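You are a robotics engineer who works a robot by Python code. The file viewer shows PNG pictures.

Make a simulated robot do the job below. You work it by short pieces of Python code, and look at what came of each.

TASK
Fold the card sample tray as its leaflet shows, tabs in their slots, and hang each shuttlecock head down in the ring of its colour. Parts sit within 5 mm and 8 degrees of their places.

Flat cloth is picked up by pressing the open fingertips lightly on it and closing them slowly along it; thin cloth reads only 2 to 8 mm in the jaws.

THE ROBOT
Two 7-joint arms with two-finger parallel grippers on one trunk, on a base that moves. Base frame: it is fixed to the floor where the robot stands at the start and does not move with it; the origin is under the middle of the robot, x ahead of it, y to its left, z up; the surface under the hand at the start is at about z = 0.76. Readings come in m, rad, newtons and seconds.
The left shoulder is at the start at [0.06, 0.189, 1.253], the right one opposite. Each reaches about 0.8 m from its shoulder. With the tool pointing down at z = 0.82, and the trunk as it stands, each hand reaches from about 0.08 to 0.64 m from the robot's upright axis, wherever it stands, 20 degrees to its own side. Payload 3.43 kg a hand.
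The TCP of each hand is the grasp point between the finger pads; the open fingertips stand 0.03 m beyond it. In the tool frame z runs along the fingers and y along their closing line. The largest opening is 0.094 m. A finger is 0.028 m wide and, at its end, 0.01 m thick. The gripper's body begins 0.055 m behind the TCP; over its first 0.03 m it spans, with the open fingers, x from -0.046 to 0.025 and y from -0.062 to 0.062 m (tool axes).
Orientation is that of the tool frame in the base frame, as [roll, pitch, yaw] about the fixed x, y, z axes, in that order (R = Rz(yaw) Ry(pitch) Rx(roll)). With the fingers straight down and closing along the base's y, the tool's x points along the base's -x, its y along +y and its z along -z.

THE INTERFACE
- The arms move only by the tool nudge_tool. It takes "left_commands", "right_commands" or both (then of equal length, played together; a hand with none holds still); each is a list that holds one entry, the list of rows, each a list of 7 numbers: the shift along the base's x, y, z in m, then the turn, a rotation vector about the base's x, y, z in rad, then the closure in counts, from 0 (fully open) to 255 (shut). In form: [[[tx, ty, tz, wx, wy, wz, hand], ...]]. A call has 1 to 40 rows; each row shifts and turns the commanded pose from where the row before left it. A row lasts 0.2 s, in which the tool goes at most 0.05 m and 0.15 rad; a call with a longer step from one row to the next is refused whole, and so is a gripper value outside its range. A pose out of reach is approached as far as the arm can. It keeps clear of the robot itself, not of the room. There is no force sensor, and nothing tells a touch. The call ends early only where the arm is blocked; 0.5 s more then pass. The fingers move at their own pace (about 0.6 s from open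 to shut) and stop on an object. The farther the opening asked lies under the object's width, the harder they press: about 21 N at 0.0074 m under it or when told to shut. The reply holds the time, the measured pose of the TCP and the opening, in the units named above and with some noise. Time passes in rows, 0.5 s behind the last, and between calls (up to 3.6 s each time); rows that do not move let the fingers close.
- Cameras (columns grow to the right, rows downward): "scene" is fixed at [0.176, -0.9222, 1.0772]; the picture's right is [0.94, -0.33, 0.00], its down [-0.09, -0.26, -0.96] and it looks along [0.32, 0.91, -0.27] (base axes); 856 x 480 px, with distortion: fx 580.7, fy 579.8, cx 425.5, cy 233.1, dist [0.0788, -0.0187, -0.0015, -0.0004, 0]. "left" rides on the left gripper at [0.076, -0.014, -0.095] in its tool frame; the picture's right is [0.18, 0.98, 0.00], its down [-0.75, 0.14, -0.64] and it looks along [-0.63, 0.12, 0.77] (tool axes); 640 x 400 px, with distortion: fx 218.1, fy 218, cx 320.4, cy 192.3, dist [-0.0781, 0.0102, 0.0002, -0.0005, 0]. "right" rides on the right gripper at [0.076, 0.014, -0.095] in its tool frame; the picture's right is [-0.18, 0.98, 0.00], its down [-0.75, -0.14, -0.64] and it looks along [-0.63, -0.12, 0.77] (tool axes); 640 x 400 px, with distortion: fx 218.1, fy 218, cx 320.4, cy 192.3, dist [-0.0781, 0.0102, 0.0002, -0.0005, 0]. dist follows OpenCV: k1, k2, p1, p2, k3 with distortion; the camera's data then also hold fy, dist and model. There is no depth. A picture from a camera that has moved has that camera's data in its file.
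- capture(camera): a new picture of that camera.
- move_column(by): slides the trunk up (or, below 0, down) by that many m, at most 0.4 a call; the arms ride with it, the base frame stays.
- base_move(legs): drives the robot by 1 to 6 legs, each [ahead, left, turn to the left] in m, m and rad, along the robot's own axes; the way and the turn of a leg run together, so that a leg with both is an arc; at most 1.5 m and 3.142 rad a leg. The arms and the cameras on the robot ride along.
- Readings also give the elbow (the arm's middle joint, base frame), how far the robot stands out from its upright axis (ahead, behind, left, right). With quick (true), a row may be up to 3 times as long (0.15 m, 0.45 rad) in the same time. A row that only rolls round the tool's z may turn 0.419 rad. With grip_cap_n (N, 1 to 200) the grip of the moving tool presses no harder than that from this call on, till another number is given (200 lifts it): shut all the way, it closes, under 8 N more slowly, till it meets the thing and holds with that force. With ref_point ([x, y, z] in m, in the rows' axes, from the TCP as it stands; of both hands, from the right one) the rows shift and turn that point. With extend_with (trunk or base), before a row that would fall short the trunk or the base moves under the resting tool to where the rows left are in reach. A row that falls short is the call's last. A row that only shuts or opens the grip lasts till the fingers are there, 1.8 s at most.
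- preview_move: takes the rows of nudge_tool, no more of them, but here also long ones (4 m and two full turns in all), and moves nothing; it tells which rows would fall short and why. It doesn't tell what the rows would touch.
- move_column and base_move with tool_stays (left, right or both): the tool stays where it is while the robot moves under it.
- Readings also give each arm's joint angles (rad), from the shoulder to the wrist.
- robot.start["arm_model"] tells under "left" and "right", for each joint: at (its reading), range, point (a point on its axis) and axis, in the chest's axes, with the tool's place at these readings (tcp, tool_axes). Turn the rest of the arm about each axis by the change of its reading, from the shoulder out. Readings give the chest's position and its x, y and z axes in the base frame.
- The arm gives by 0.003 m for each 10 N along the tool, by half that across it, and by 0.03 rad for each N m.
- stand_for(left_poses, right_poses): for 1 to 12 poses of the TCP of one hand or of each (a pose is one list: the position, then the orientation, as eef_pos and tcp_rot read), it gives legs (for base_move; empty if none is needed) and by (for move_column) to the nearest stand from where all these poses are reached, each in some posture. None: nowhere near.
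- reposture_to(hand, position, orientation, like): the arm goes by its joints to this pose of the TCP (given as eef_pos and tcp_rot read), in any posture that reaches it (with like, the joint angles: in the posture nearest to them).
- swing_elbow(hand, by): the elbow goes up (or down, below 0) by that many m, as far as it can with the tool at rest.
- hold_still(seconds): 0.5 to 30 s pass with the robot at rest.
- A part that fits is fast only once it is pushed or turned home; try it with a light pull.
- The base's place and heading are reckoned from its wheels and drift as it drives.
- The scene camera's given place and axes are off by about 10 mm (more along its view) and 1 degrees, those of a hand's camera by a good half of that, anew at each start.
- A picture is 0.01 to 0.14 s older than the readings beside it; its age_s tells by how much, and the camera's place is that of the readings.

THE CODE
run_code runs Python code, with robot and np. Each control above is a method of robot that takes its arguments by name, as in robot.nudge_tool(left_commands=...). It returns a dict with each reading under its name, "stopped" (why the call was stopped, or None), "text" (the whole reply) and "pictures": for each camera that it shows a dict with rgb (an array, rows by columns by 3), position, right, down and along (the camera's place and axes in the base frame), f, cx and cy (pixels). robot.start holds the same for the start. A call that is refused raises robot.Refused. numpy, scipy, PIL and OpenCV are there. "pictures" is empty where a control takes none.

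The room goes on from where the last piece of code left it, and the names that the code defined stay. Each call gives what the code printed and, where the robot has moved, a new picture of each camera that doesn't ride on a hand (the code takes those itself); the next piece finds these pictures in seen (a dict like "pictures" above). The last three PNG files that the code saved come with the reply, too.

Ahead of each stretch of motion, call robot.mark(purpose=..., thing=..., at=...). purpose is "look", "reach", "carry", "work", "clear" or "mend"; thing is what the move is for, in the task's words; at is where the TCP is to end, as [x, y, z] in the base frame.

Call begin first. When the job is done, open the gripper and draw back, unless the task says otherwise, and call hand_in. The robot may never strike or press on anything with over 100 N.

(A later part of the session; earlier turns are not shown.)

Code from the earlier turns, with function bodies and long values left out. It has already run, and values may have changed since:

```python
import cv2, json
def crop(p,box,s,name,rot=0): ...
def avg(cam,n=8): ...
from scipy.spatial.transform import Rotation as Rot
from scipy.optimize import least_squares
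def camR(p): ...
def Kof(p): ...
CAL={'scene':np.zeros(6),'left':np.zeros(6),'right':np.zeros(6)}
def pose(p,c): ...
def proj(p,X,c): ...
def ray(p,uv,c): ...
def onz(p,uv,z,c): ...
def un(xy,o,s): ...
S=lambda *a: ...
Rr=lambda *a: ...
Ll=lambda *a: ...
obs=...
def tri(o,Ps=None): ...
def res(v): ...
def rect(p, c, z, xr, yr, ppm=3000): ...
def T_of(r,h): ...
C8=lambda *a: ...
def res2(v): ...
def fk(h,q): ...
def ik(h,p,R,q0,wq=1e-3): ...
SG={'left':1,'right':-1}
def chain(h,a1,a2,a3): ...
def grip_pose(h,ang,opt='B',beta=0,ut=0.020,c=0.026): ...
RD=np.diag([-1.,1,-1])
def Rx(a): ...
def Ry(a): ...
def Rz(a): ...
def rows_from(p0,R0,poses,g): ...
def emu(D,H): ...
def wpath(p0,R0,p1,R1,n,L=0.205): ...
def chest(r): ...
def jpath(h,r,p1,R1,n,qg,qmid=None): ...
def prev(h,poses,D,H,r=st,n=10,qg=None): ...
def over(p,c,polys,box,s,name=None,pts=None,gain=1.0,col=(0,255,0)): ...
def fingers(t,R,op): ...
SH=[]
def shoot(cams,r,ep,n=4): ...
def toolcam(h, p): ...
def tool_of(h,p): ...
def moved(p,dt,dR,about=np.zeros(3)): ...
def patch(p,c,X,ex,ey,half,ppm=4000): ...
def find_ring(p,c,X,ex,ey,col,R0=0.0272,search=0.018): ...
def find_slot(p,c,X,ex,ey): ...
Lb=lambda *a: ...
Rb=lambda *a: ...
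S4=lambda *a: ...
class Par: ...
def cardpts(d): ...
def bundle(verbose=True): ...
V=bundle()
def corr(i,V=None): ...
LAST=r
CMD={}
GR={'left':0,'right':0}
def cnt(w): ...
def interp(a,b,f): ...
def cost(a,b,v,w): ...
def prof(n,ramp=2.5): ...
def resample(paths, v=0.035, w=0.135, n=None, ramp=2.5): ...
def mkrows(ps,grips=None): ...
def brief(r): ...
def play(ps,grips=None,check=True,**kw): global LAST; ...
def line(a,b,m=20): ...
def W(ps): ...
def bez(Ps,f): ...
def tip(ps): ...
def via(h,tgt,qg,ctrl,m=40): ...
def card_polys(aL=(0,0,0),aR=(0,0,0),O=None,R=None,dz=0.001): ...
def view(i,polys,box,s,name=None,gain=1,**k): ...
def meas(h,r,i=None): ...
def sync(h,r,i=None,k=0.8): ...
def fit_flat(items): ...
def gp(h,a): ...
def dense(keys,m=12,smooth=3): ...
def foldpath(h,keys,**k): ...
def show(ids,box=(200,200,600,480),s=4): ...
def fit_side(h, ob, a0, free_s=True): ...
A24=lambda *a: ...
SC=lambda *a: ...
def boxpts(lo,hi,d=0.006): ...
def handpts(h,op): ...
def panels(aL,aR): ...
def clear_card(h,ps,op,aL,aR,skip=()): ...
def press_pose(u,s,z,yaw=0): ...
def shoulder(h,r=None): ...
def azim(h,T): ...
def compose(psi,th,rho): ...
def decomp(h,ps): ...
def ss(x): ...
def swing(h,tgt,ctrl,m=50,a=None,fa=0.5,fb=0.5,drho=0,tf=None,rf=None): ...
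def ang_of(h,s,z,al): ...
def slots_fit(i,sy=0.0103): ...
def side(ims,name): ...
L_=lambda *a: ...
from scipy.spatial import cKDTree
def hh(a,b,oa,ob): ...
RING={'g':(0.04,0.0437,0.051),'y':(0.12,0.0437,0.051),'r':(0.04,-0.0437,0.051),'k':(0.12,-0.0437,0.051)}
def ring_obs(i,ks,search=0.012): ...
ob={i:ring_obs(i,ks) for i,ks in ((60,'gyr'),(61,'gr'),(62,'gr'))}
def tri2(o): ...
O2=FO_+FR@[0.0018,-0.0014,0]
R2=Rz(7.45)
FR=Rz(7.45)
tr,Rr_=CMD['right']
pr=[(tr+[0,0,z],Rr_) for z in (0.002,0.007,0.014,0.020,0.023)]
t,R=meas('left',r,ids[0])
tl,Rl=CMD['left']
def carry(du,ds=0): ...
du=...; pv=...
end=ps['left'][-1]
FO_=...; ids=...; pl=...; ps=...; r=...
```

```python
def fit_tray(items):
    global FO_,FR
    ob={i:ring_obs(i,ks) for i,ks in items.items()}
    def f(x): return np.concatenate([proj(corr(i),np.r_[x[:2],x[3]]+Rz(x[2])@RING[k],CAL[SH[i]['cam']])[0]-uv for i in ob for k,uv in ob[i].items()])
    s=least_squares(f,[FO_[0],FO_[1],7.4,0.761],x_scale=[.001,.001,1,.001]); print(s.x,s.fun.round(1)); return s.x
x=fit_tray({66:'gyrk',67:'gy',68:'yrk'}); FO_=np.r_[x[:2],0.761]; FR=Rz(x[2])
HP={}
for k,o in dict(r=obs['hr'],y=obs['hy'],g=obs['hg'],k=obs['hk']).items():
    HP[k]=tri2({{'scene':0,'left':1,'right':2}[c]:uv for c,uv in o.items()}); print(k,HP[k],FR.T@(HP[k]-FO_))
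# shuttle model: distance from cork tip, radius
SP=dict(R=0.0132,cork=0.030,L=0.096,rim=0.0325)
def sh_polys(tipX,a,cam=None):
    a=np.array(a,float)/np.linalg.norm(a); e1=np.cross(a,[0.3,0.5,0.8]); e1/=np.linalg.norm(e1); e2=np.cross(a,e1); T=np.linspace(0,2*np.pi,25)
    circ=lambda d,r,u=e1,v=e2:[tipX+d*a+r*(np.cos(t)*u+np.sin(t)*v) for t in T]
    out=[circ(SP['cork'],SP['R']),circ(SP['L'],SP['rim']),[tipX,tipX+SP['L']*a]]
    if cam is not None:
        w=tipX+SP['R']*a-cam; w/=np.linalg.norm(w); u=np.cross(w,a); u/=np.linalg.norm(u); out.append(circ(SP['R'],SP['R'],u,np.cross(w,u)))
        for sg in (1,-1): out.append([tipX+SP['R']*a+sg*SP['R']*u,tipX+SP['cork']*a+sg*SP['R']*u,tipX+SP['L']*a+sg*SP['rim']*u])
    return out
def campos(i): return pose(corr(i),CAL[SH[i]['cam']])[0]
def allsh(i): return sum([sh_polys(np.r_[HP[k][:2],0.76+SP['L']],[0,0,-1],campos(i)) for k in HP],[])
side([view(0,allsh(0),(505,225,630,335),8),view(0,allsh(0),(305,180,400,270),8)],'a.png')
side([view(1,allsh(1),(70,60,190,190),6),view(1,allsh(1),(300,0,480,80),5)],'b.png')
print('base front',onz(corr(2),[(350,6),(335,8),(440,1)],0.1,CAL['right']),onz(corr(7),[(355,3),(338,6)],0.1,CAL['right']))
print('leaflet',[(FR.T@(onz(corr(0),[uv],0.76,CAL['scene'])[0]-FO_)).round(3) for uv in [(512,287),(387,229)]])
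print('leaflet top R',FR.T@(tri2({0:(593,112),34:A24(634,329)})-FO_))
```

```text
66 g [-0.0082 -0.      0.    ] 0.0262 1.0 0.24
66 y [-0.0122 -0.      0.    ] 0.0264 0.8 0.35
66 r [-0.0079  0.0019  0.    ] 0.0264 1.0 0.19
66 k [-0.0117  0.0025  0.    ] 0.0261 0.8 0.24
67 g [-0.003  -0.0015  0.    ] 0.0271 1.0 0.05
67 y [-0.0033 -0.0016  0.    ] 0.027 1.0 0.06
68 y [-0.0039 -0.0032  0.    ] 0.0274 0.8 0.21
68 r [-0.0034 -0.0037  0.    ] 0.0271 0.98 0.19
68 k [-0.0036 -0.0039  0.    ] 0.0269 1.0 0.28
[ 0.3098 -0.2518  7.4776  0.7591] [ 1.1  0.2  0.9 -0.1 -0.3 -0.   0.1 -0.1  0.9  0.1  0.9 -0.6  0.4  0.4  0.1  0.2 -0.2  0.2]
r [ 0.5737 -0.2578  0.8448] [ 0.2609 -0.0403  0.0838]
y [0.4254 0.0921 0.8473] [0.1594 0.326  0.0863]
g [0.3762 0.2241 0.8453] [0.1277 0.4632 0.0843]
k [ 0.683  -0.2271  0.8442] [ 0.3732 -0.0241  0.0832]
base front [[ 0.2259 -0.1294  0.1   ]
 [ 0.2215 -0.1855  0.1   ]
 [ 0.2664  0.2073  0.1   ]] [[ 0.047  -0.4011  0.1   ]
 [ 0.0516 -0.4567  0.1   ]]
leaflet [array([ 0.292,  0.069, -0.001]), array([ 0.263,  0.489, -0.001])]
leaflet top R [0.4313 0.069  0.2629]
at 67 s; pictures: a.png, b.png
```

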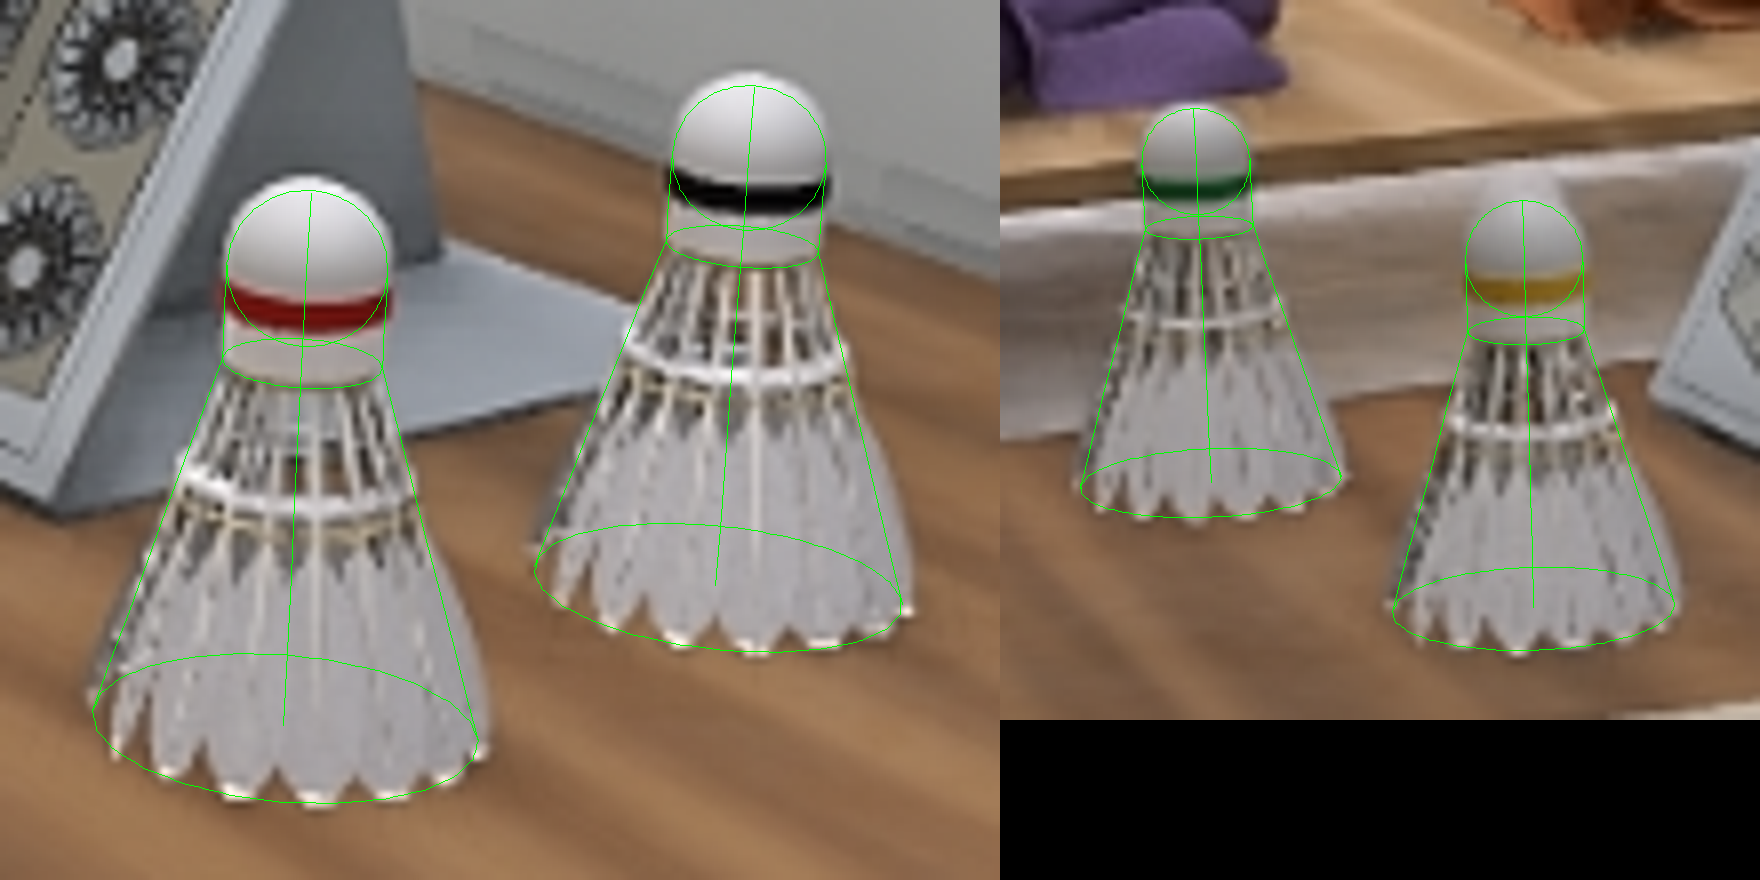

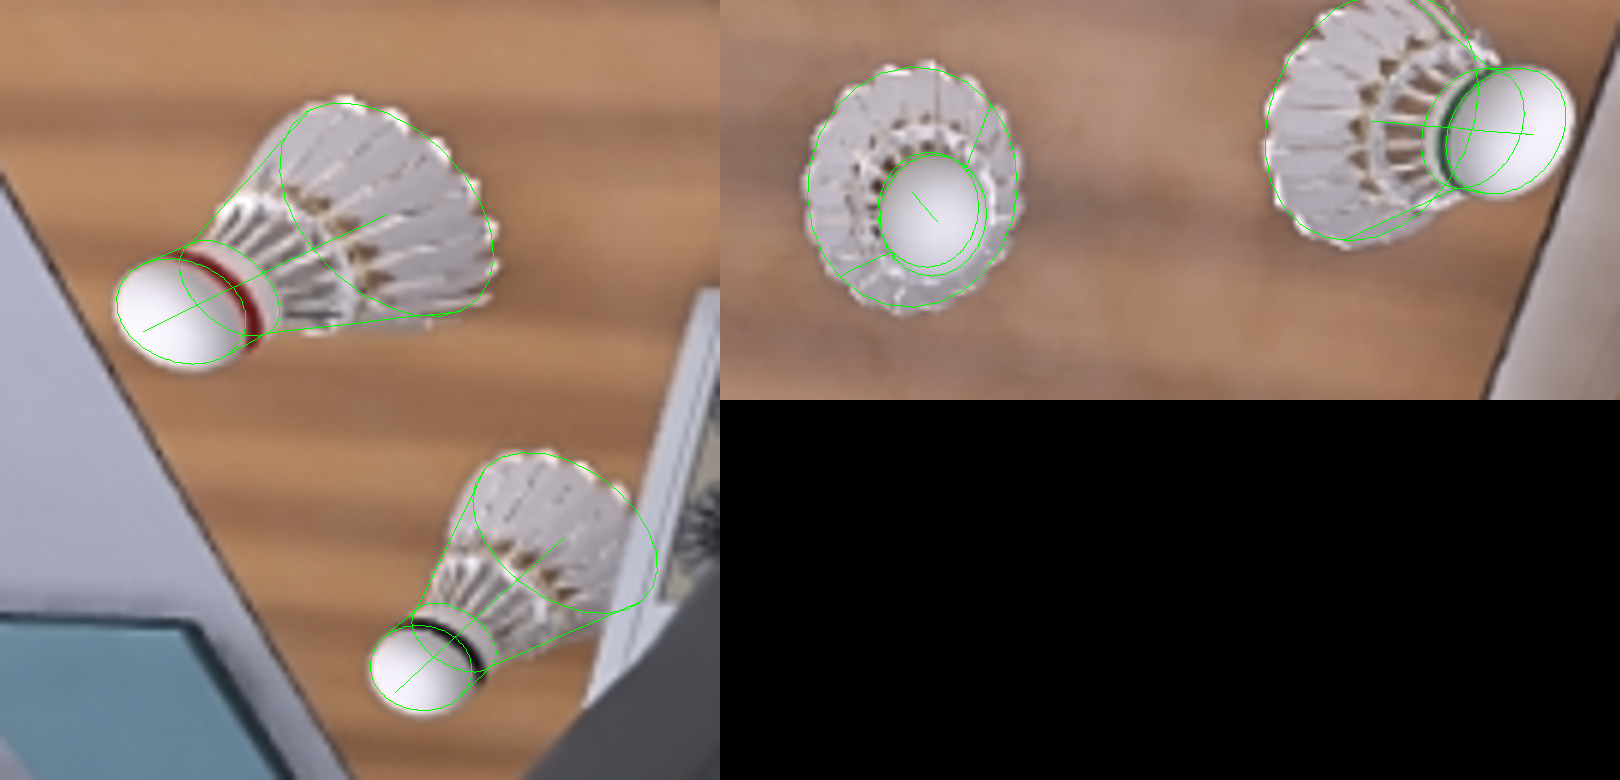

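```python
SP.update(R=0.0138,cork=0.032,L=0.098,rim=0.0335)
bx,by,bh=LAST['robot x, y, heading']; print(bx,by,bh)
Bt=FO_+FR@[-0.29,0.10,0]; d=Rz(-np.degrees(bh))@np.r_[Bt[:2]-[bx,by],0]; print(Bt,d)
robot.mark(purpose='reach',thing='yellow shuttlecock',at=[HP['y'][0],HP['y'][1],0.858])
r=robot.move_column(by=0.115); print(r['stopped'],r['left_eef_pos'],r['right_eef_pos'],r['chest position'])
if r['stopped'] is None:
    ids0=shoot(['left','right'],r,1)
    r=robot.base_move(legs=[[float(d[0]),float(d[1]),0.0]]); print(r['text']); LAST=r
    ids=shoot(['left','right','scene'],r,2); print(ids0,ids)
    side([view(i,[],(0,0,640,400),1.25) for i in ids[:2]],'a.png')
```

```text
-0.1867 -0.2946 0.119
[ 0.0093 -0.1904  0.761 ] [0.207  0.0802 0.    ]
None [0.2633, -0.2453, 0.9033] [0.3491, -0.2811, 0.9755] [-0.184, -0.2926, 1.2345]
t: 71.4
left_eef_pos: [0.4548, -0.1395, 0.9033]
left_tcp_rot: [1.471, -1.556, 1.797]
left_opening: 0.0082
left_joint angles: [-0.819, 1.546, 0.22, 1.642, 0.843, -1.754, -2.927]
left_elbow: [0.2783, -0.1851, 1.1739]
right_eef_pos: [0.5413, -0.1743, 0.9777]
right_tcp_rot: [-3.141, 0.0, -3.011]
right_opening: 0.0002
right_joint angles: [-0.281, 0.941, 0.19, 1.295, -0.002, 0.714, 0.278]
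right_elbow: [0.35, -0.2561, 1.3631]
trunk travel left (down, up): [-0.807, 0.183]
robot x, y, heading: [0.005, -0.1876, 0.121]
stands out: [0.584, 0.265, 0.281, 0.271]
chest position: [0.0087, -0.1862, 1.2349]
chest axes: [[0.9924, 0.123, -0.0019], [-0.123, 0.9924, 0.0005], [0.0019, -0.0002, 1.0]]
[69, 70] [71, 72, 73]
at 71 s; pictures: scene, a.png
```

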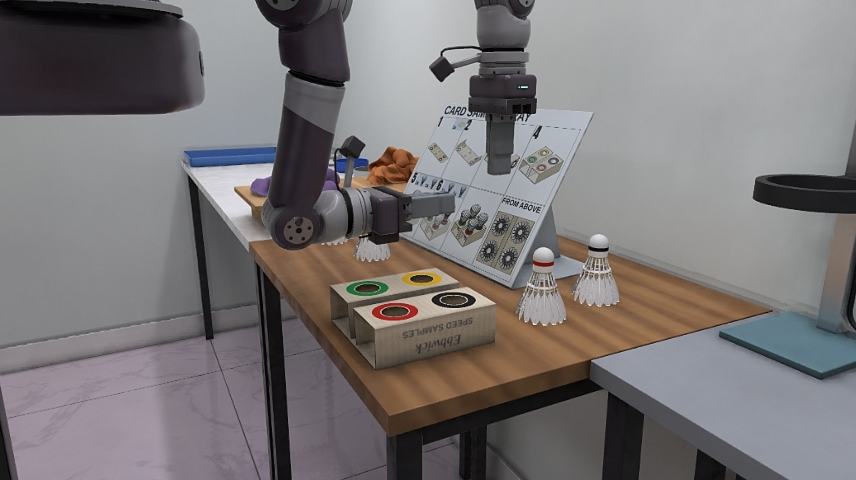

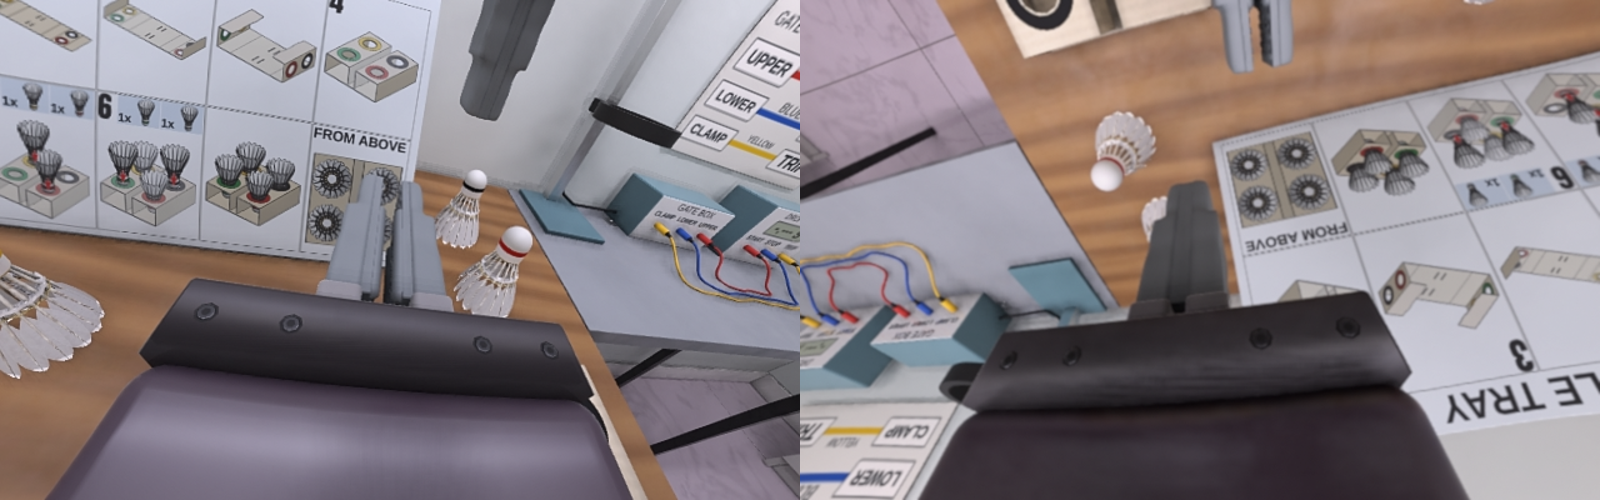

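```python
def find_head(p,c,X,a,search=0.008,span=100):
    # X: guess of dome centre, a: axis (head->skirt). fits the dome's outline on the side away from the skirt
    cam=pose(p,c)[0]; R0=SP['R']; g=p['rgb'].astype(np.float32).min(2)
    w=X-cam; w/=np.linalg.norm(w); e1=-(np.array(a,float)-w*(w@a)); e1/=np.linalg.norm(e1); e2=np.cross(w,e1)
    th=np.radians(np.linspace(-span,span,41)); D=np.cos(th)[:,None]*e1+np.sin(th)[:,None]*e2
    def samp(Wp): uv=proj(p,Wp.reshape(-1,3),c).astype(np.float32).reshape(Wp.shape[:-1]+(2,)); return cv2.remap(g,uv[...,0],uv[...,1],cv2.INTER_LINEAR)
    o=np.arange(-search,search+1e-9,0.0004); OO=np.stack(np.meshgrid(o,o),-1).reshape(-1,2); C=X+OO[:,:1]*e1+OO[:,1:]*e2
    dd=max(0.0008,np.linalg.norm(X-cam)/p['f']*1.0)
    sc=np.clip(samp(C[:,None]+D*(R0-dd))-samp(C[:,None]+D*(R0+dd)),-20,70).mean(1); j=sc.argmax()
    wt=np.clip(sc-0.9*sc[j],0,None); Xn=(C*wt[:,None]).sum(0)/wt.sum()
    return proj(p,Xn,c)[0],Xn,sc[j]
DN=np.array([0,0,-1.]); ZH=0.76+0.098-0.0138
HO={}
for k,idl in dict(r=[0,1,3,66,69,70],k=[0,1,66,69],y=[0,1,2,70,24,51],g=[0,1,3,6,24,51]).items():
    o={}
    for i in idl:
        X=np.r_[HP[k][:2],ZH]; uv0=proj(corr(i),X,CAL[SH[i]['cam']])[0]
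        if not(10<uv0[0]<SH[i]['p']['rgb'].shape[1]-10 and 8<uv0[1]<390): continue
        uv,Xn,sc=find_head(corr(i),CAL[SH[i]['cam']],X,DN,0.005); print(k,i,(Xn-X).round(4),round(sc))
        if sc>20: o[i]=uv
    X=tri2(o); print('  ->',X); HP[k]=X
o2={}
for i,k in [(71,'r'),(71,'k'),(72,'r')]:
    uv,Xn,sc=find_head(corr(i),CAL[SH[i]['cam']],HP[k],DN,0.012); print(i,k,(Xn-HP[k]).round(4),round(sc)); o2[i,k]=uv
t,R=tool_of('right',SH[72]['p'])
view(73,fingers(t,R,0.001)+fingers(*tool_of('left',SH[71]['p']),0.009),(380,60,560,240),7,'a.png',pts=[t+R@V['led']]);
```

```text
r 0 [0.     0.0001 0.0003] 69
r 1 [ 0.0005  0.0007 -0.0005] 70
r 3 [ 0.0003 -0.0004  0.0005] 63
r 66 [ 0.      0.0045 -0.0017] 47
r 69 [0.0002 0.0023 0.0005] 60
r 70 [-0.0025  0.0048 -0.003 ] 24
  -> [ 0.5736 -0.2554  0.8435]
k 0 [0.     0.0001 0.0003] 52
k 1 [ 0.0003  0.0008 -0.0004] 70
k 66 [-0.0003  0.0046 -0.0017] 35
k 69 [0.     0.0026 0.0005] 44
  -> [ 0.6837 -0.2245  0.8437]
y 0 [ 0.0006 -0.0002 -0.0003] 28
y 1 [-0.0023  0.0017  0.    ] 34
y 2 [0.0002 0.0004 0.0006] 70
y 70 [0.0006 0.0004 0.0011] 66
y 24 [-0.001   0.0012  0.0009] 8
y 51 [ 0.0005 -0.0027  0.0047] 19
  -> [0.4254 0.0932 0.8443]
g 0 [-0.0002  0.     -0.    ] 56
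g 1 [0.0002 0.0004 0.0002] 70
g 3 [-0.0005  0.0011  0.0011] 63
g 6 [-0.0006  0.0004  0.0003] 69
code53:11: RuntimeWarning: invalid value encountered in divide
  wt=np.clip(sc-0.9*sc[j],0,None); Xn=(C*wt[:,None]).sum(0)/wt.sum()
g 24 [nan nan nan] 0
g 51 [-0.0034  0.0025  0.0016] 3
  -> [0.3761 0.2252 0.8442]
71 r [-0.0011 -0.0019 -0.0001] 68
71 k [-0.0007 -0.0015 -0.0007] 52
72 r [-0.0041 -0.0033 -0.0007] 69
at 71 s; pictures: a.png
```

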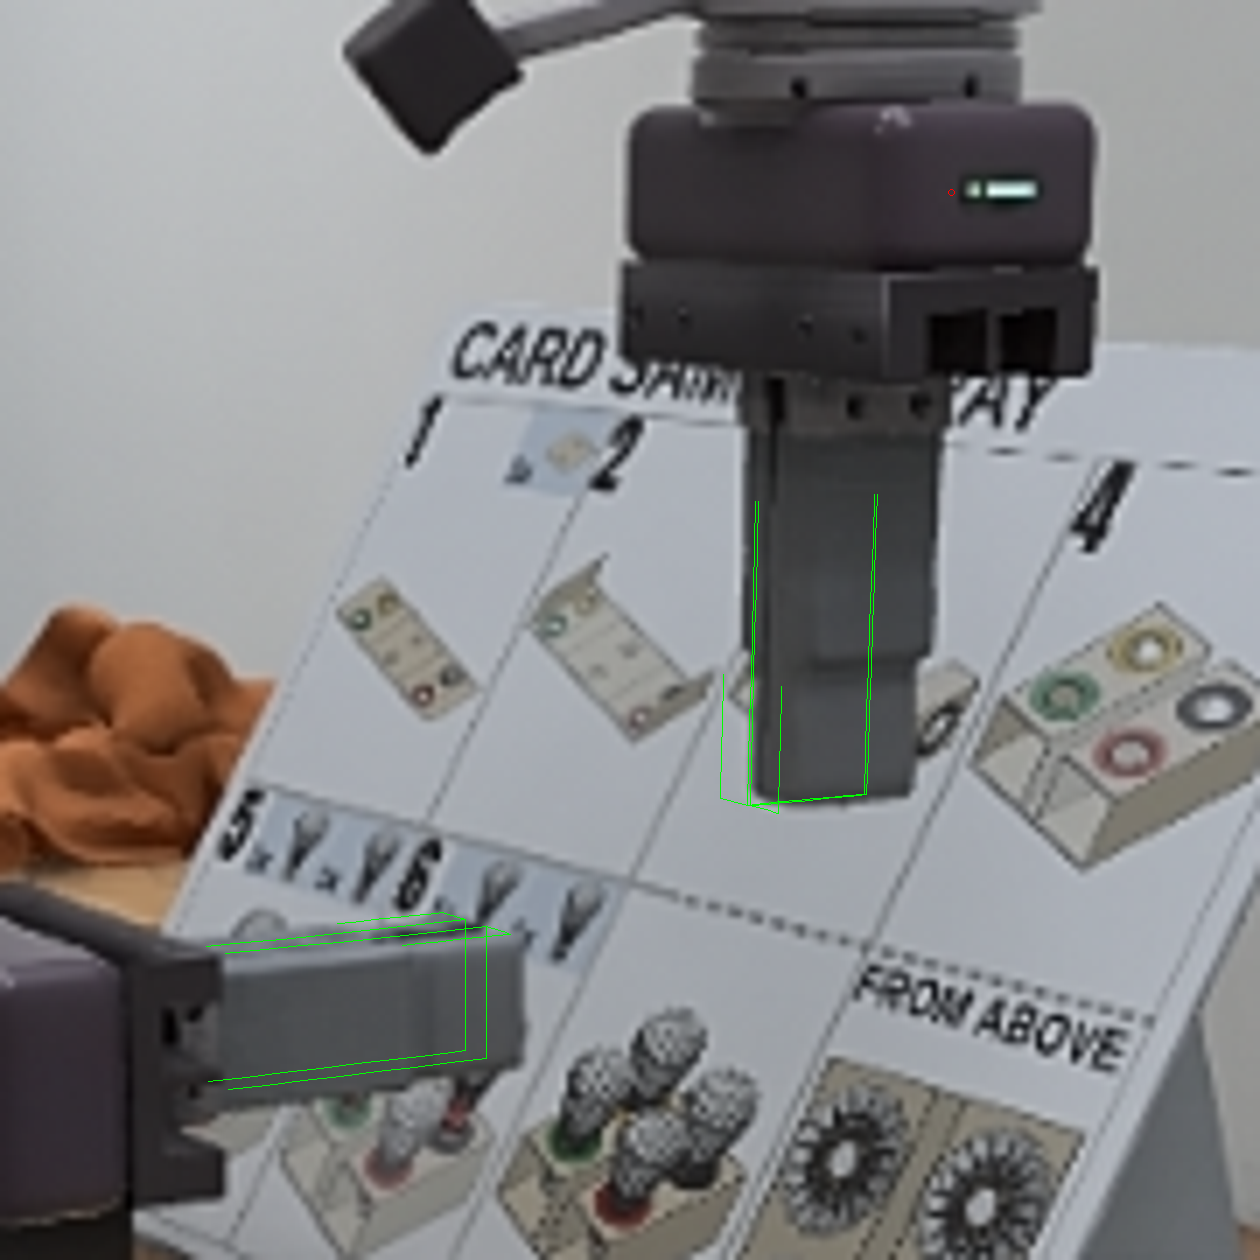

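```python
cen=np.array([0.45,-0.15,0]); led_uv=un((973,189),(380,60),7)
def T2(x,X): return Rz(x[2])@(X-cen)+cen+[x[0],x[1],0]
def T2i(x,X): return Rz(-x[2])@(X-cen-[x[0],x[1],0])+cen
HP['r']=np.array([0.5738,-0.2572,ZH]); HP['k']=np.array([0.683,-0.2265,ZH]); HP['y'][2]=ZH; HP['g'][2]=ZH
def f(x):
    r=[(proj(corr(i),T2(x,HP[k]),CAL[SH[i]['cam']])[0]-uv)/(1.2 if i==71 else 0.5) for (i,k),uv in o2.items()]
    r.append((proj(corr(73),T2i(x,t+R@V['led']),CAL['scene'])[0]-led_uv)/0.4); r.append([x[2]/0.2]); return np.concatenate(r)
s=least_squares(f,[0,0,0],x_scale=[.001,.001,.1]); print(s.x,s.fun.round(1)); X2=s.x
tc,Rc_=pose(SH[73]['p'],CAL['scene']); tc=T2(X2,tc); Rc_=Rz(X2[2])@Rc_; R0=camR(SH[73]['p'])
CAL1={k:v.copy() for k,v in CAL.items()}
CAL['scene']=np.r_[R0.T@(tc-SH[73]['p']['position']),Rot.from_matrix(R0.T@Rc_).as_rotvec()]
FO_=T2(X2,FO_); FR=Rz(X2[2])@FR; FO_[2]=0.7605
for k in HP: HP[k]=T2(X2,HP[k]); print(k,HP[k],FR.T@(HP[k]-FO_))
for h,i in (('left',71),('right',72)): CMD[h]=meas(h,LAST,i)
# environment cloud
def shpts(tipX,a):
    a=np.array(a,float); e1=np.cross(a,[0.3,0.5,0.8]); e1/=np.linalg.norm(e1); e2=np.cross(a,e1); o=[]
    for d in np.arange(0,0.0985,0.0035):
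        r=np.sqrt(max(SP['R']**2-max(SP['R']-d,0)**2,0)) if d<SP['cork'] else SP['R']+(d-SP['cork'])*0.2985
        o+=[tipX+d*a+r*(np.cos(t)*e1+np.sin(t)*e2) for t in np.linspace(0,2*np.pi,24,endpoint=False)]
    return np.array(o)
STATE={k:'table' for k in HP}
def env(skip=()):
    E={'tray':boxpts((0,-0.079,0),(0.16,0.079,0.051),0.004)@FR.T+FO_}
    a,b=np.meshgrid(np.linspace(0,1,70),np.linspace(0,1,60)); a=a.ravel()[:,None]; b=b.ravel()[:,None]
    E['leaflet']=(np.array([0.286,0.066,0])+a*np.array([-0.029,0.425,0])+b*np.array([0.139,0.003,0.265]))@FR.T+FO_
    E['riser']=boxpts((0.0,0.58,0),(0.45,0.85,0.11),0.015)@FR.T+FO_
    for k,s_ in STATE.items():
        if k in skip or s_=='hand': continue
        E[k]=shpts(HP[k]+[0,0,SP['R']],DN) if s_=='table' else shpts(FO_+FR@RING[k]-[0,0,0.041],-DN)
    return {k:cKDTree(v) for k,v in E.items()}
def clr(E,X):
    o=[(round(float(T.query(X)[0].min()),3),k) for k,T in E.items()]; o.append((round(float(X[:,2].min()-0.76),3),'table')); return min(o)
def hp(h,ps,op): return np.vstack(handpts(h,op))@ps[1].T+ps[0]
def Rfrom(z,x): z=np.array(z,float); z/=np.linalg.norm(z); x=np.array(x,float); x=x-z*(x@z); x/=np.linalg.norm(x); return np.stack([x,np.cross(z,x),z],1)
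HC=np.array([0.085,0.085,0.235])   # middle of the shuttlecock at the hand-over
def hand_over(A):
    sg=SG[A]; a=FR@np.array([0,-sg,0.]); tipX=L_(*HC)-0.049*a; return tipX,a
def poseB(tipX,a,gap=0): R=Rfrom(-a,-FR[:,0]); return tipX+(0.098-0.014+0.03+gap)*a,R
def poseA(tipX,a): return tipX.copy(),Rfrom(a,-FR[:,0])
def pick_pose(k,up=0,yaw=0): return HP[k]+[0,0,SP['R']+up],FR@Rz(yaw)@RD
print(shoulder('left'),shoulder('right'),FR.T@(shoulder('left')-FO_))
for h in ('left','right'):
    print(h,FR.T@(tip(CMD[h])-FO_),np.round(decomp(h,CMD[h]),1))
    cp,cR=chest(LAST)
    for nm,P_ in (('A',poseA(*hand_over(h))),('B',poseB(*hand_over('left' if h=='right' else 'right')))):
        for sg5 in (1,-1):
            q,e=ik(h,cR.T@(P_[0]-cp),cR.T@P_[1],np.array([0,0.7,0.8,1.2,1.5*sg5,-1.6,-1.5*sg5])); print(' ',nm,q.round(2),round(e,4))
```

```text
[-0.0047 -0.0006  0.0383] [1.1 1.1 0.9 0.7 0.8 0.4 0.1 0.9 0.2]
r [ 0.5691 -0.2577  0.8442] [ 0.261  -0.0397  0.0837]
y [0.4205 0.0925 0.8442] [0.1595 0.327  0.0837]
g [0.3711 0.2245 0.8442] [0.1278 0.4644 0.0837]
k [ 0.6783 -0.227   0.8442] [ 0.3733 -0.0234  0.0837]
[0.043  0.0091 1.2353] [ 0.0895 -0.3657  1.2353] [-0.2256  0.2937  0.4748]
left [0.1933 0.0929 0.1431] [  7.3  90.1 179.1]
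  A [-2.25  2.71  0.03  2.34  1.76 -2.01 -2.73] 0.1787
  A [ 0.15  0.89  0.91  1.3  -1.72 -1.58  1.6 ] 0.0
  B [-2.25  2.71  0.12  2.26  1.77 -2.01 -2.72] 0.1697
  B [ 0.2   0.9   0.9   1.3  -1.77 -1.58  1.61] 0.0
right [0.2439 0.0468 0.1866] [23.   0.  15.6]
  A [-2.25  2.71  0.21  2.17  1.77 -2.01 -2.71] 0.1617
  A [ 0.26  0.92  0.88  1.29 -1.83 -1.59  1.63] 0.0
  B [-2.25  2.71  0.29  2.09  1.78 -2.01 -2.71] 0.1532
  B [ 0.3   0.93  0.86  1.28 -1.88 -1.59  1.64] 0.0
at 71 s; pictures: none, as the robot has not moved
```

```python
def swing2(h,tgt,ctrl,m=50,a=None,tf=None,rf=None,af=None,bf=None,drho=0):
    a=a or CMD[h]; p0,t0,r0=decomp(h,a); p1,t1,r1=decomp(h,tgt); r1+=drho
    d0=p0-azim(h,tip(a)); d1=p1-azim(h,tip(tgt)); out=[]
    e0=Rot.from_matrix(a[1]@compose(p0,t0,r0).T).as_rotvec(); e1=Rot.from_matrix(tgt[1]@compose(p1,t1,r1).T).as_rotvec()
    I=lambda f:f; tf=tf or I; rf=rf or I; af=af or (lambda f:1-ss(f/0.5)); bf=bf or (lambda f:ss(2*f-1))
    for f in np.linspace(0,1,m):
        T=bez([tip(a)]+list(ctrl)+[tip(tgt)],f); psi=azim(h,T)+d0*af(f)+d1*bf(f)
        R=Rot.from_rotvec(e0*(1-f)+e1*f).as_matrix()@compose(psi,t0+(t1-t0)*tf(f),r0+(r1-r0)*rf(f)); out.append((T-0.03*R[:,2],R))
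    return out
def ease(f,a,b,k=0.25):
    # ramp from a to b with soft corners
    x=np.linspace(0,1,201); v=np.clip(np.minimum((x-a),(b-x))/(k*(b-a))+0.02,0,1); v[(x<a)|(x>b)]=0; c=np.cumsum(v); c=(c-c[0])/(c[-1]-c[0]); return np.interp(f,x,c)
def to_side(h,tgt,ctrl,a=None,t0=0.0,b0=0.38,**k):
    return swing2(h,tgt,ctrl,a=a,tf=lambda f:np.interp(f,[0,t0,t0+0.02,0.55,1],[0,0,0.01,0.68,1]) if t0 else np.interp(f,[0,0.5,1],[0,0.68,1]),bf=lambda f:ease(f,b0,1.0),rf=lambda f:ease(f,b0,1.0),**k)
def to_down(h,tgt,ctrl,a=None,a1=0.6,t1=1.0,**k):
    return swing2(h,tgt,ctrl,a=a,tf=lambda f:np.interp(f,[0,0.5*t1,t1,1.001],[0,0.32,1,1]),af=lambda f:1-ease(f,0,a1),rf=lambda f:ease(f,0,a1),**k)
HELD={'left':None,'right':None}  # (colour, tip in tool frame, axis in tool frame)
def check(ps,ops,skip=(),verbose=False):
    E=env(skip); n=len(list(ps.values())[0]); worst={}
    for j in range(n):
        X={}
        for h in ('left','right'):
            P_=ps[h][j] if h in ps else CMD[h]; o=ops[h][j] if h in ops else 0.094*(1-GR[h]/255)
            X[h]=hp(h,P_,o)
            if HELD[h]: S_=shpts(P_[0]+P_[1]@HELD[h][1],P_[1]@HELD[h][2]); c=clr(E,S_); worst[h+' load']=min(worst.get(h+' load',(9,)),c+(j,)); X[h]=np.vstack([X[h],S_])
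            c=clr(E,hp(h,P_,o)); worst[h]=min(worst.get(h,(9,)),c+(j,))
        d=round(float(cKDTree(X['left']).query(X['right'])[0].min()),3); worst['hands']=min(worst.get('hands',(9,)),(d,j))
        if verbose: print(j,[(FR.T@(tip(ps[h][j])-FO_)).round(3) for h in ps],d)
    print(n,'rows',worst); pv=robot.preview_move(**mkrows(ps))['text']; print(pv); return 'every row' in pv
tipX,aX=hand_over('left')
preA=pick_pose('y',up=0.042); waitB=poseB(tipX,aX,0.04)
pl=swing2('left',preA,[L_(0.20,0.16,0.21),L_(0.17,0.327,0.22)],tf=lambda f:ease(f,0,0.95,0.15),rf=lambda f:ease(f,0,0.95,0.15))
pr=to_side('right',waitB,[L_(0.23,-0.01,0.21),L_(0.15,-0.03,0.235)])
ps,fr=resample({'left':pl,'right':pr},v=0.03,w=0.145)
ops={'left':[0.008+0.047*ss((f-0.3)/0.5) for f in fr],'right':[0.086*ss((f-0.3)/0.6) for f in fr]}
ok=check(ps,ops)
```

```text
29 rows {'left': (0.024, 'y', 28), 'right': (0.114, 'leaflet', 0), 'hands': (0.053, 0)}
every row is in reach
at 71 s; pictures: scene
```

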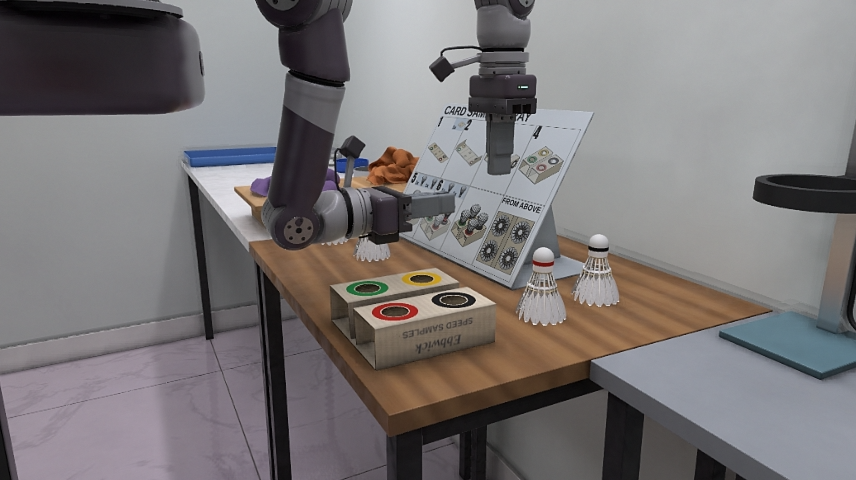

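```python
def run(ps,ops,**k): return play(ps,{h:[cnt(o) for o in ops[h]] for h in ops},**k)
robot.mark(purpose='reach',thing='yellow shuttlecock',at=pick_pose('y')[0].tolist())
r=run(ps,ops)
ids=shoot(['left','right','scene'],r,2); print(ids)
def look_pick(h,k,ids):
    i=ids[0] if h=='left' else ids[1]; p=corr(i); c=CAL[h]
    uv,Xn,sc=find_head(p,c,HP[k],DN,0.008); X=onz(p,[uv],ZH,c)[0]
    uvs,Xs,scs=find_head(corr(ids[2]),CAL['scene'],HP[k],DN,0.005)
    t,R=tool_of(h,p); print('head by hand cam',X-HP[k],round(sc),' scene',Xs-HP[k],round(scs),' tool',t-CMD[h][0]); 
    pl=sh_polys(X+[0,0,SP['R']],DN,campos(i))+fingers(t,R,LAST[h+'_opening']+0.001)
    u0=proj(corr(ids[2]),X,CAL['scene'])[0].astype(int)
    side([view(i,pl,(220,40,420,250),4),view(ids[2],sh_polys(X+[0,0,SP['R']],DN,campos(ids[2]))+fingers(t,R,LAST[h+'_opening']+0.001),(u0[0]-50,u0[1]-65,u0[0]+50,u0[1]+75),6)],'a.png')
    return X
Xy=look_pick('left','y',ids)
view(ids[1],card_polys((90,90,90),(90,90,90),dz=-0.001),(0,0,640,400),2.4,'b.png');
```

```text
t 77.8 stopped None
  left [0.4203 0.091  0.8997] err mm [-0.2 -1.5 -0.3] rot err [-0.005 -0.001  0.   ] open 0.055 q [0.096, 1.04, 0.023, 1.859, 0.021, 0.218, -0.11]
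  right [ 0.3929 -0.2604  0.997 ] err mm [0.8 0.9 1.5] rot err [ 0.002  0.001 -0.003] open 0.0861 q [0.408, 1.087, 0.538, 1.475, -1.986, -1.59, 1.609]
  chest z 1.2348
[74, 75, 76]
head by hand cam [0.0013 0.0003 0.    ] 30  scene [0.0015 0.0005 0.0037] 21  tool [ 0.0013 -0.0006 -0.0005]
at 78 s; pictures: scene, a.png, b.png
```

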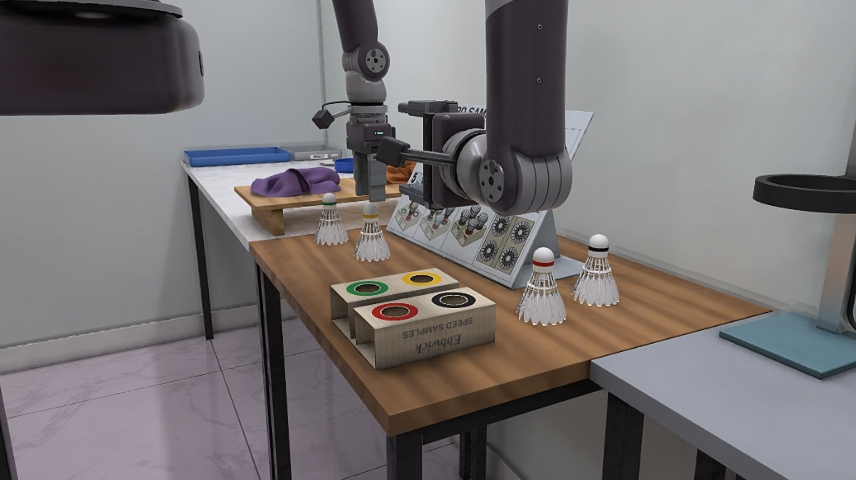

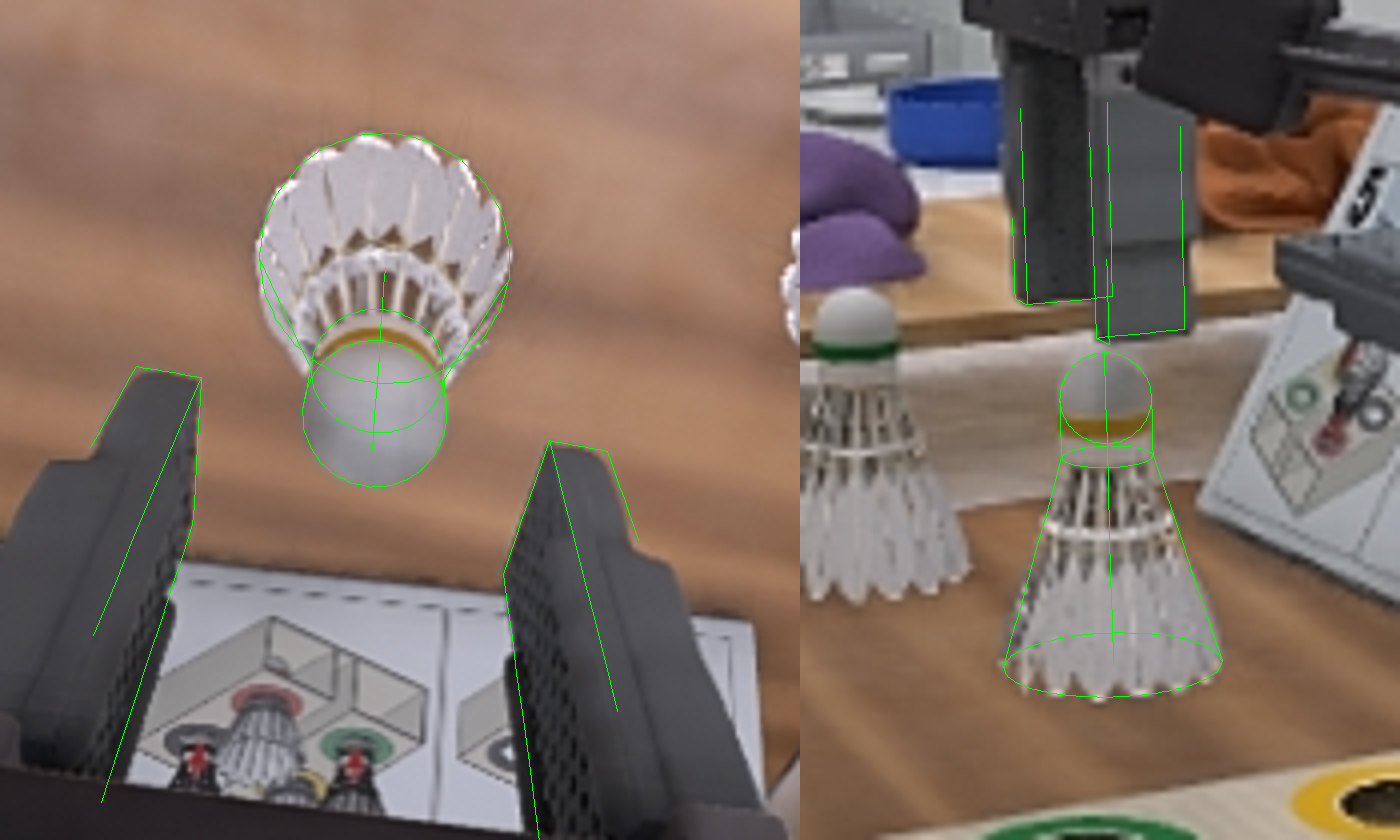

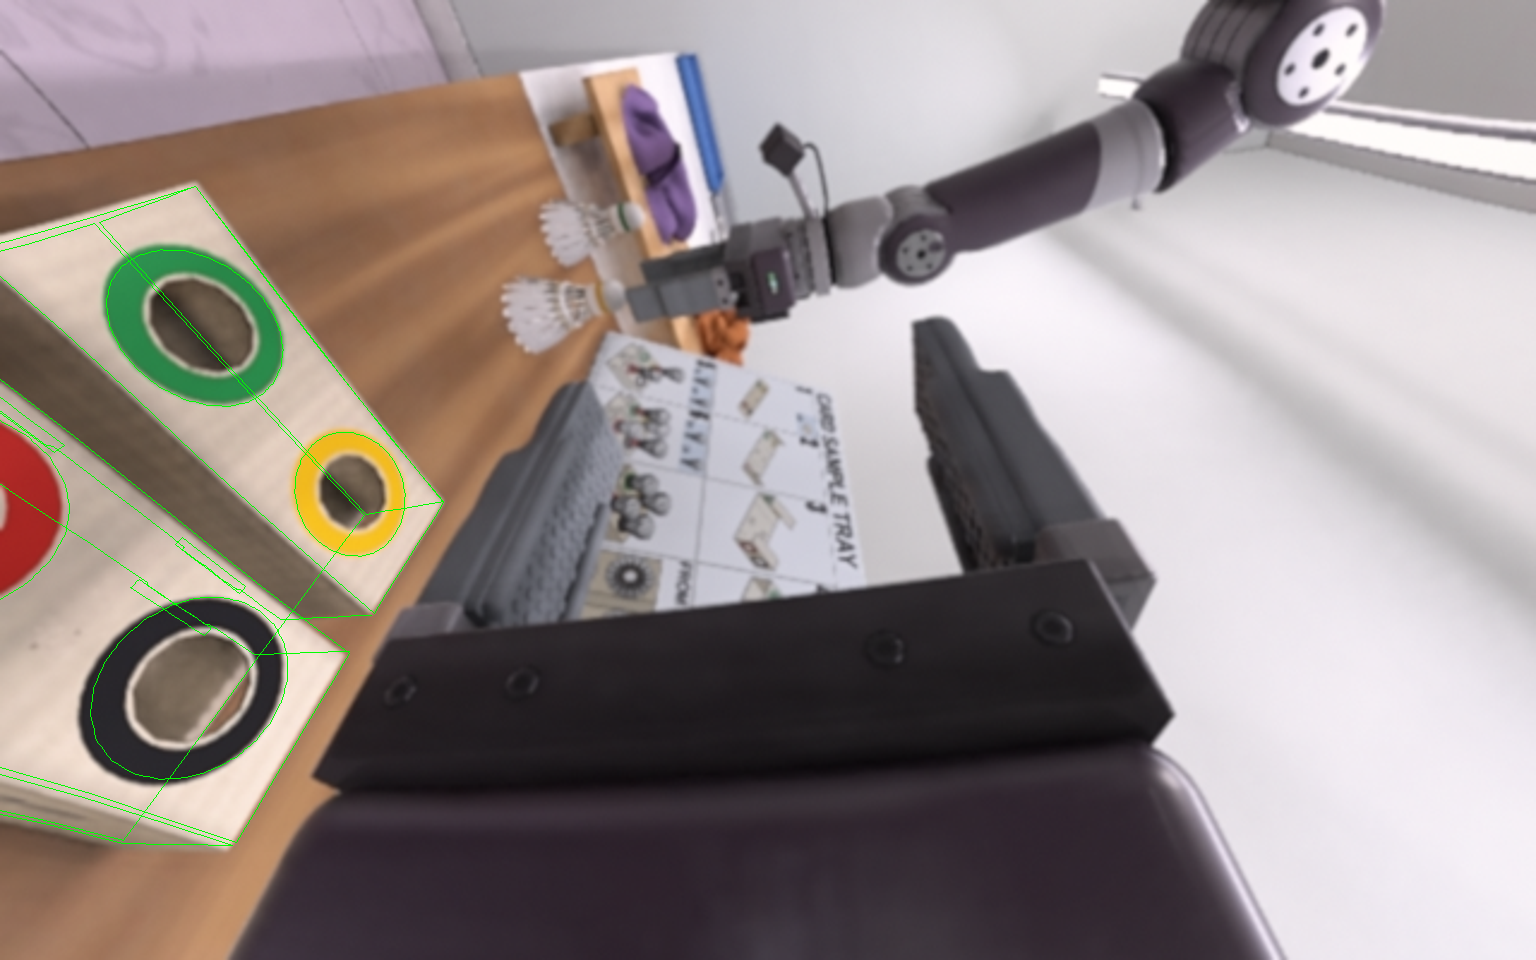

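```python
def do_pick(h,k,X,i,tgtf=None):
    t,R=tool_of(h,SH[i]['p']); err=t-CMD[h][0]; err[2]=0
    HP[k]=X.copy(); g=(tgtf or pick_pose)(k); g=(g[0]-err,g[1])
    ps,fr=resample({h:line(CMD[h],g)},v=0.018,ramp=1.5)
    gs=[cnt(0.055-0.017*f) for f in fr]+[255]; ps[h]+=[g]
    r=play(ps,{h:gs},grip_cap_n=5)
    ids=shoot(['left','right','scene'],r,2); print(ids)
    t,R=tool_of(h,SH[ids[0 if h=='left' else 1]]['p'])
    tl=R.T@(X+[0,0,SP['R']]-t); print('tip in tool',tl); tl[1]=0
    HELD[h]=(k,tl,R.T@DN); STATE[k]='hand'; show_held(h,ids); return r,ids
def show_held(h,ids,name='a.png'):
    i=ids[0 if h=='left' else 1]; j=ids[1 if h=='left' else 0]; t,R=tool_of(h,SH[i]['p']); T=t+R@HELD[h][1]; a=R@HELD[h][2]; ims=[]
    for n,hw,s in ((i,100,2.7),(j,75,3.6),(ids[2],60,4.5)):
        u0=proj(corr(n),T+0.05*a,CAL[SH[n]['cam']])[0].astype(int); u0=np.clip(u0,-200,1000)
        ims.append(view(n,sh_polys(T,a,campos(n)),(u0[0]-hw,u0[1]-int(hw*1.3),u0[0]+hw,u0[1]+int(hw*1.3)),s,gain=1.2))
    side(ims,name)
r,ids=do_pick('left','y',Xy,74)
```

```text
t 80.1 stopped None
  left [0.4191 0.0937 0.8605] err mm [-1.4  0.3  2.5] rot err [0.001 0.003 0.001] open 0.0277 q [0.101, 1.147, 0.047, 1.777, -0.012, 0.169, -0.08]
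  right [ 0.3929 -0.2603  0.997 ] err mm [0.8 1.  1.5] rot err [ 0.002 -0.001 -0.003] open 0.0861 q [0.408, 1.086, 0.539, 1.475, -1.986, -1.59, 1.607]
  chest z 1.2349
[77, 78, 79]
tip in tool [-0.0006 -0.0009  0.0018]
at 80 s; pictures: scene, a.png
```

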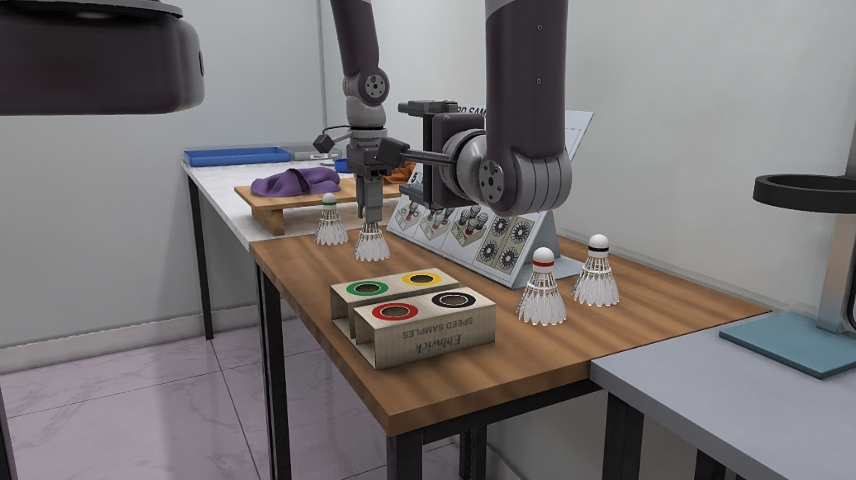

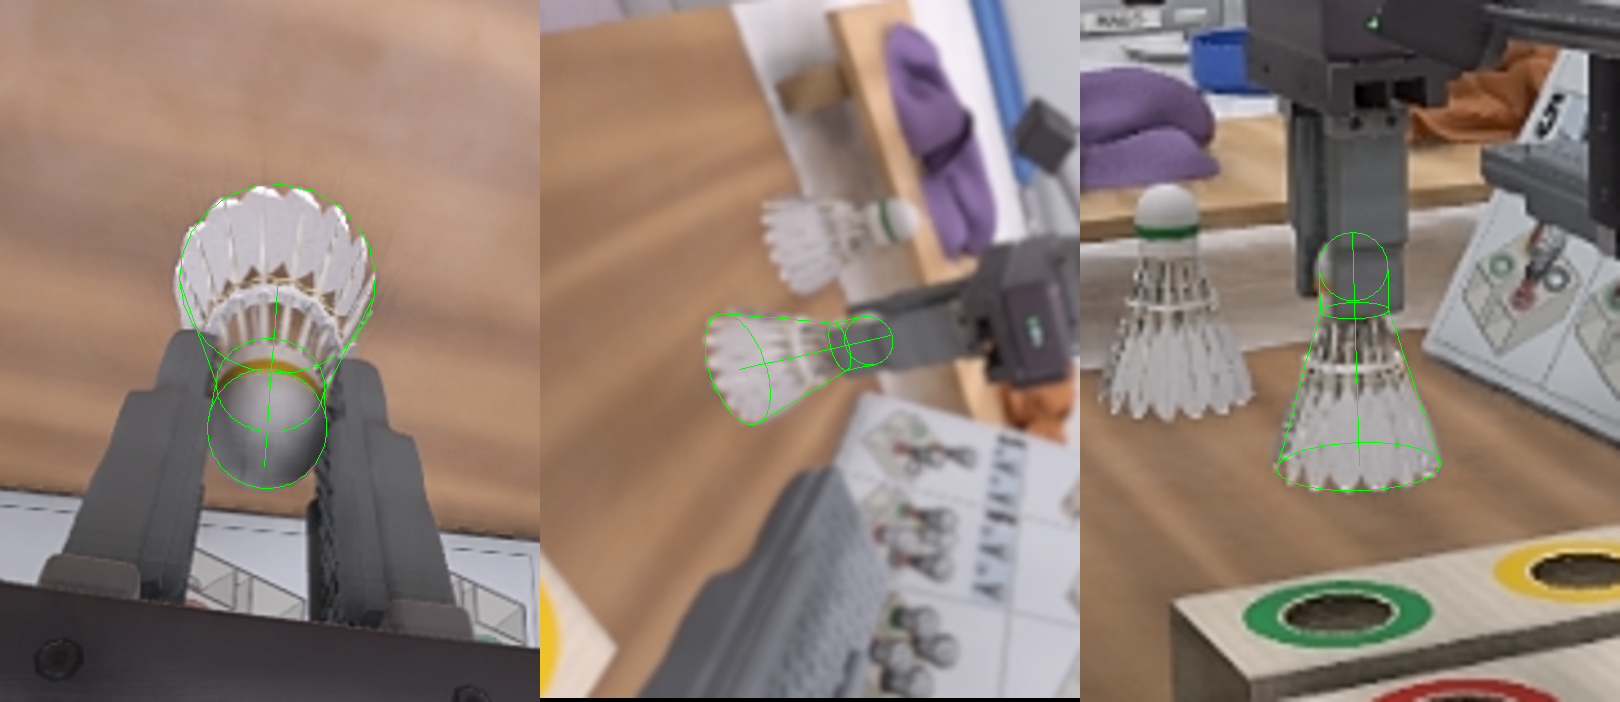

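```python
def poseA_for(h,tipX,a,x=None):
    k,tl,al=HELD[h]; x=-FR[:,0] if x is None else x
    Rs=Rfrom(a,x); Rl=Rfrom(al,[1,0,0]); R=Rs@Rl.T; return tipX-R@tl,R
tipX,aX=hand_over('left'); gA=poseA_for('left',tipX,aX)
pl=to_side('left',gA,[L_(0.16,0.327,0.19),L_(0.11,0.23,0.235)],t0=0.06,b0=0.35)
ps,fr=resample({'left':pl},v=0.03,w=0.14)
ok=check(ps,{'left':[0.0277]*len(fr)})
if ok:
    robot.mark(purpose='carry',thing='yellow shuttlecock',at=gA[0].tolist())
    r=play(ps); ids=shoot(['left','right','scene'],r,2); print(ids); show_held('left',ids)
```

```text
23 rows {'left load': (0.008, 'table', 0), 'left': (0.077, 'table', 0), 'right': (0.125, 'tray', 0), 'hands': (0.028, 22)}
every row is in reach
t 85.2 stopped None
  left [ 0.3682 -0.1063  0.9946] err mm [-2.9  0.5 -0.9] rot err [-0.001  0.002 -0.003] open 0.0277 q [0.166, 1.246, 0.213, 1.81, -1.731, -1.552, 1.443]
  right [ 0.3929 -0.2603  0.997 ] err mm [0.8 1.  1.5] rot err [ 0.002 -0.001 -0.003] open 0.0861 q [0.408, 1.086, 0.539, 1.475, -1.986, -1.59, 1.607]
  chest z 1.2349
[80, 81, 82]
at 85 s; pictures: scene, a.png
```

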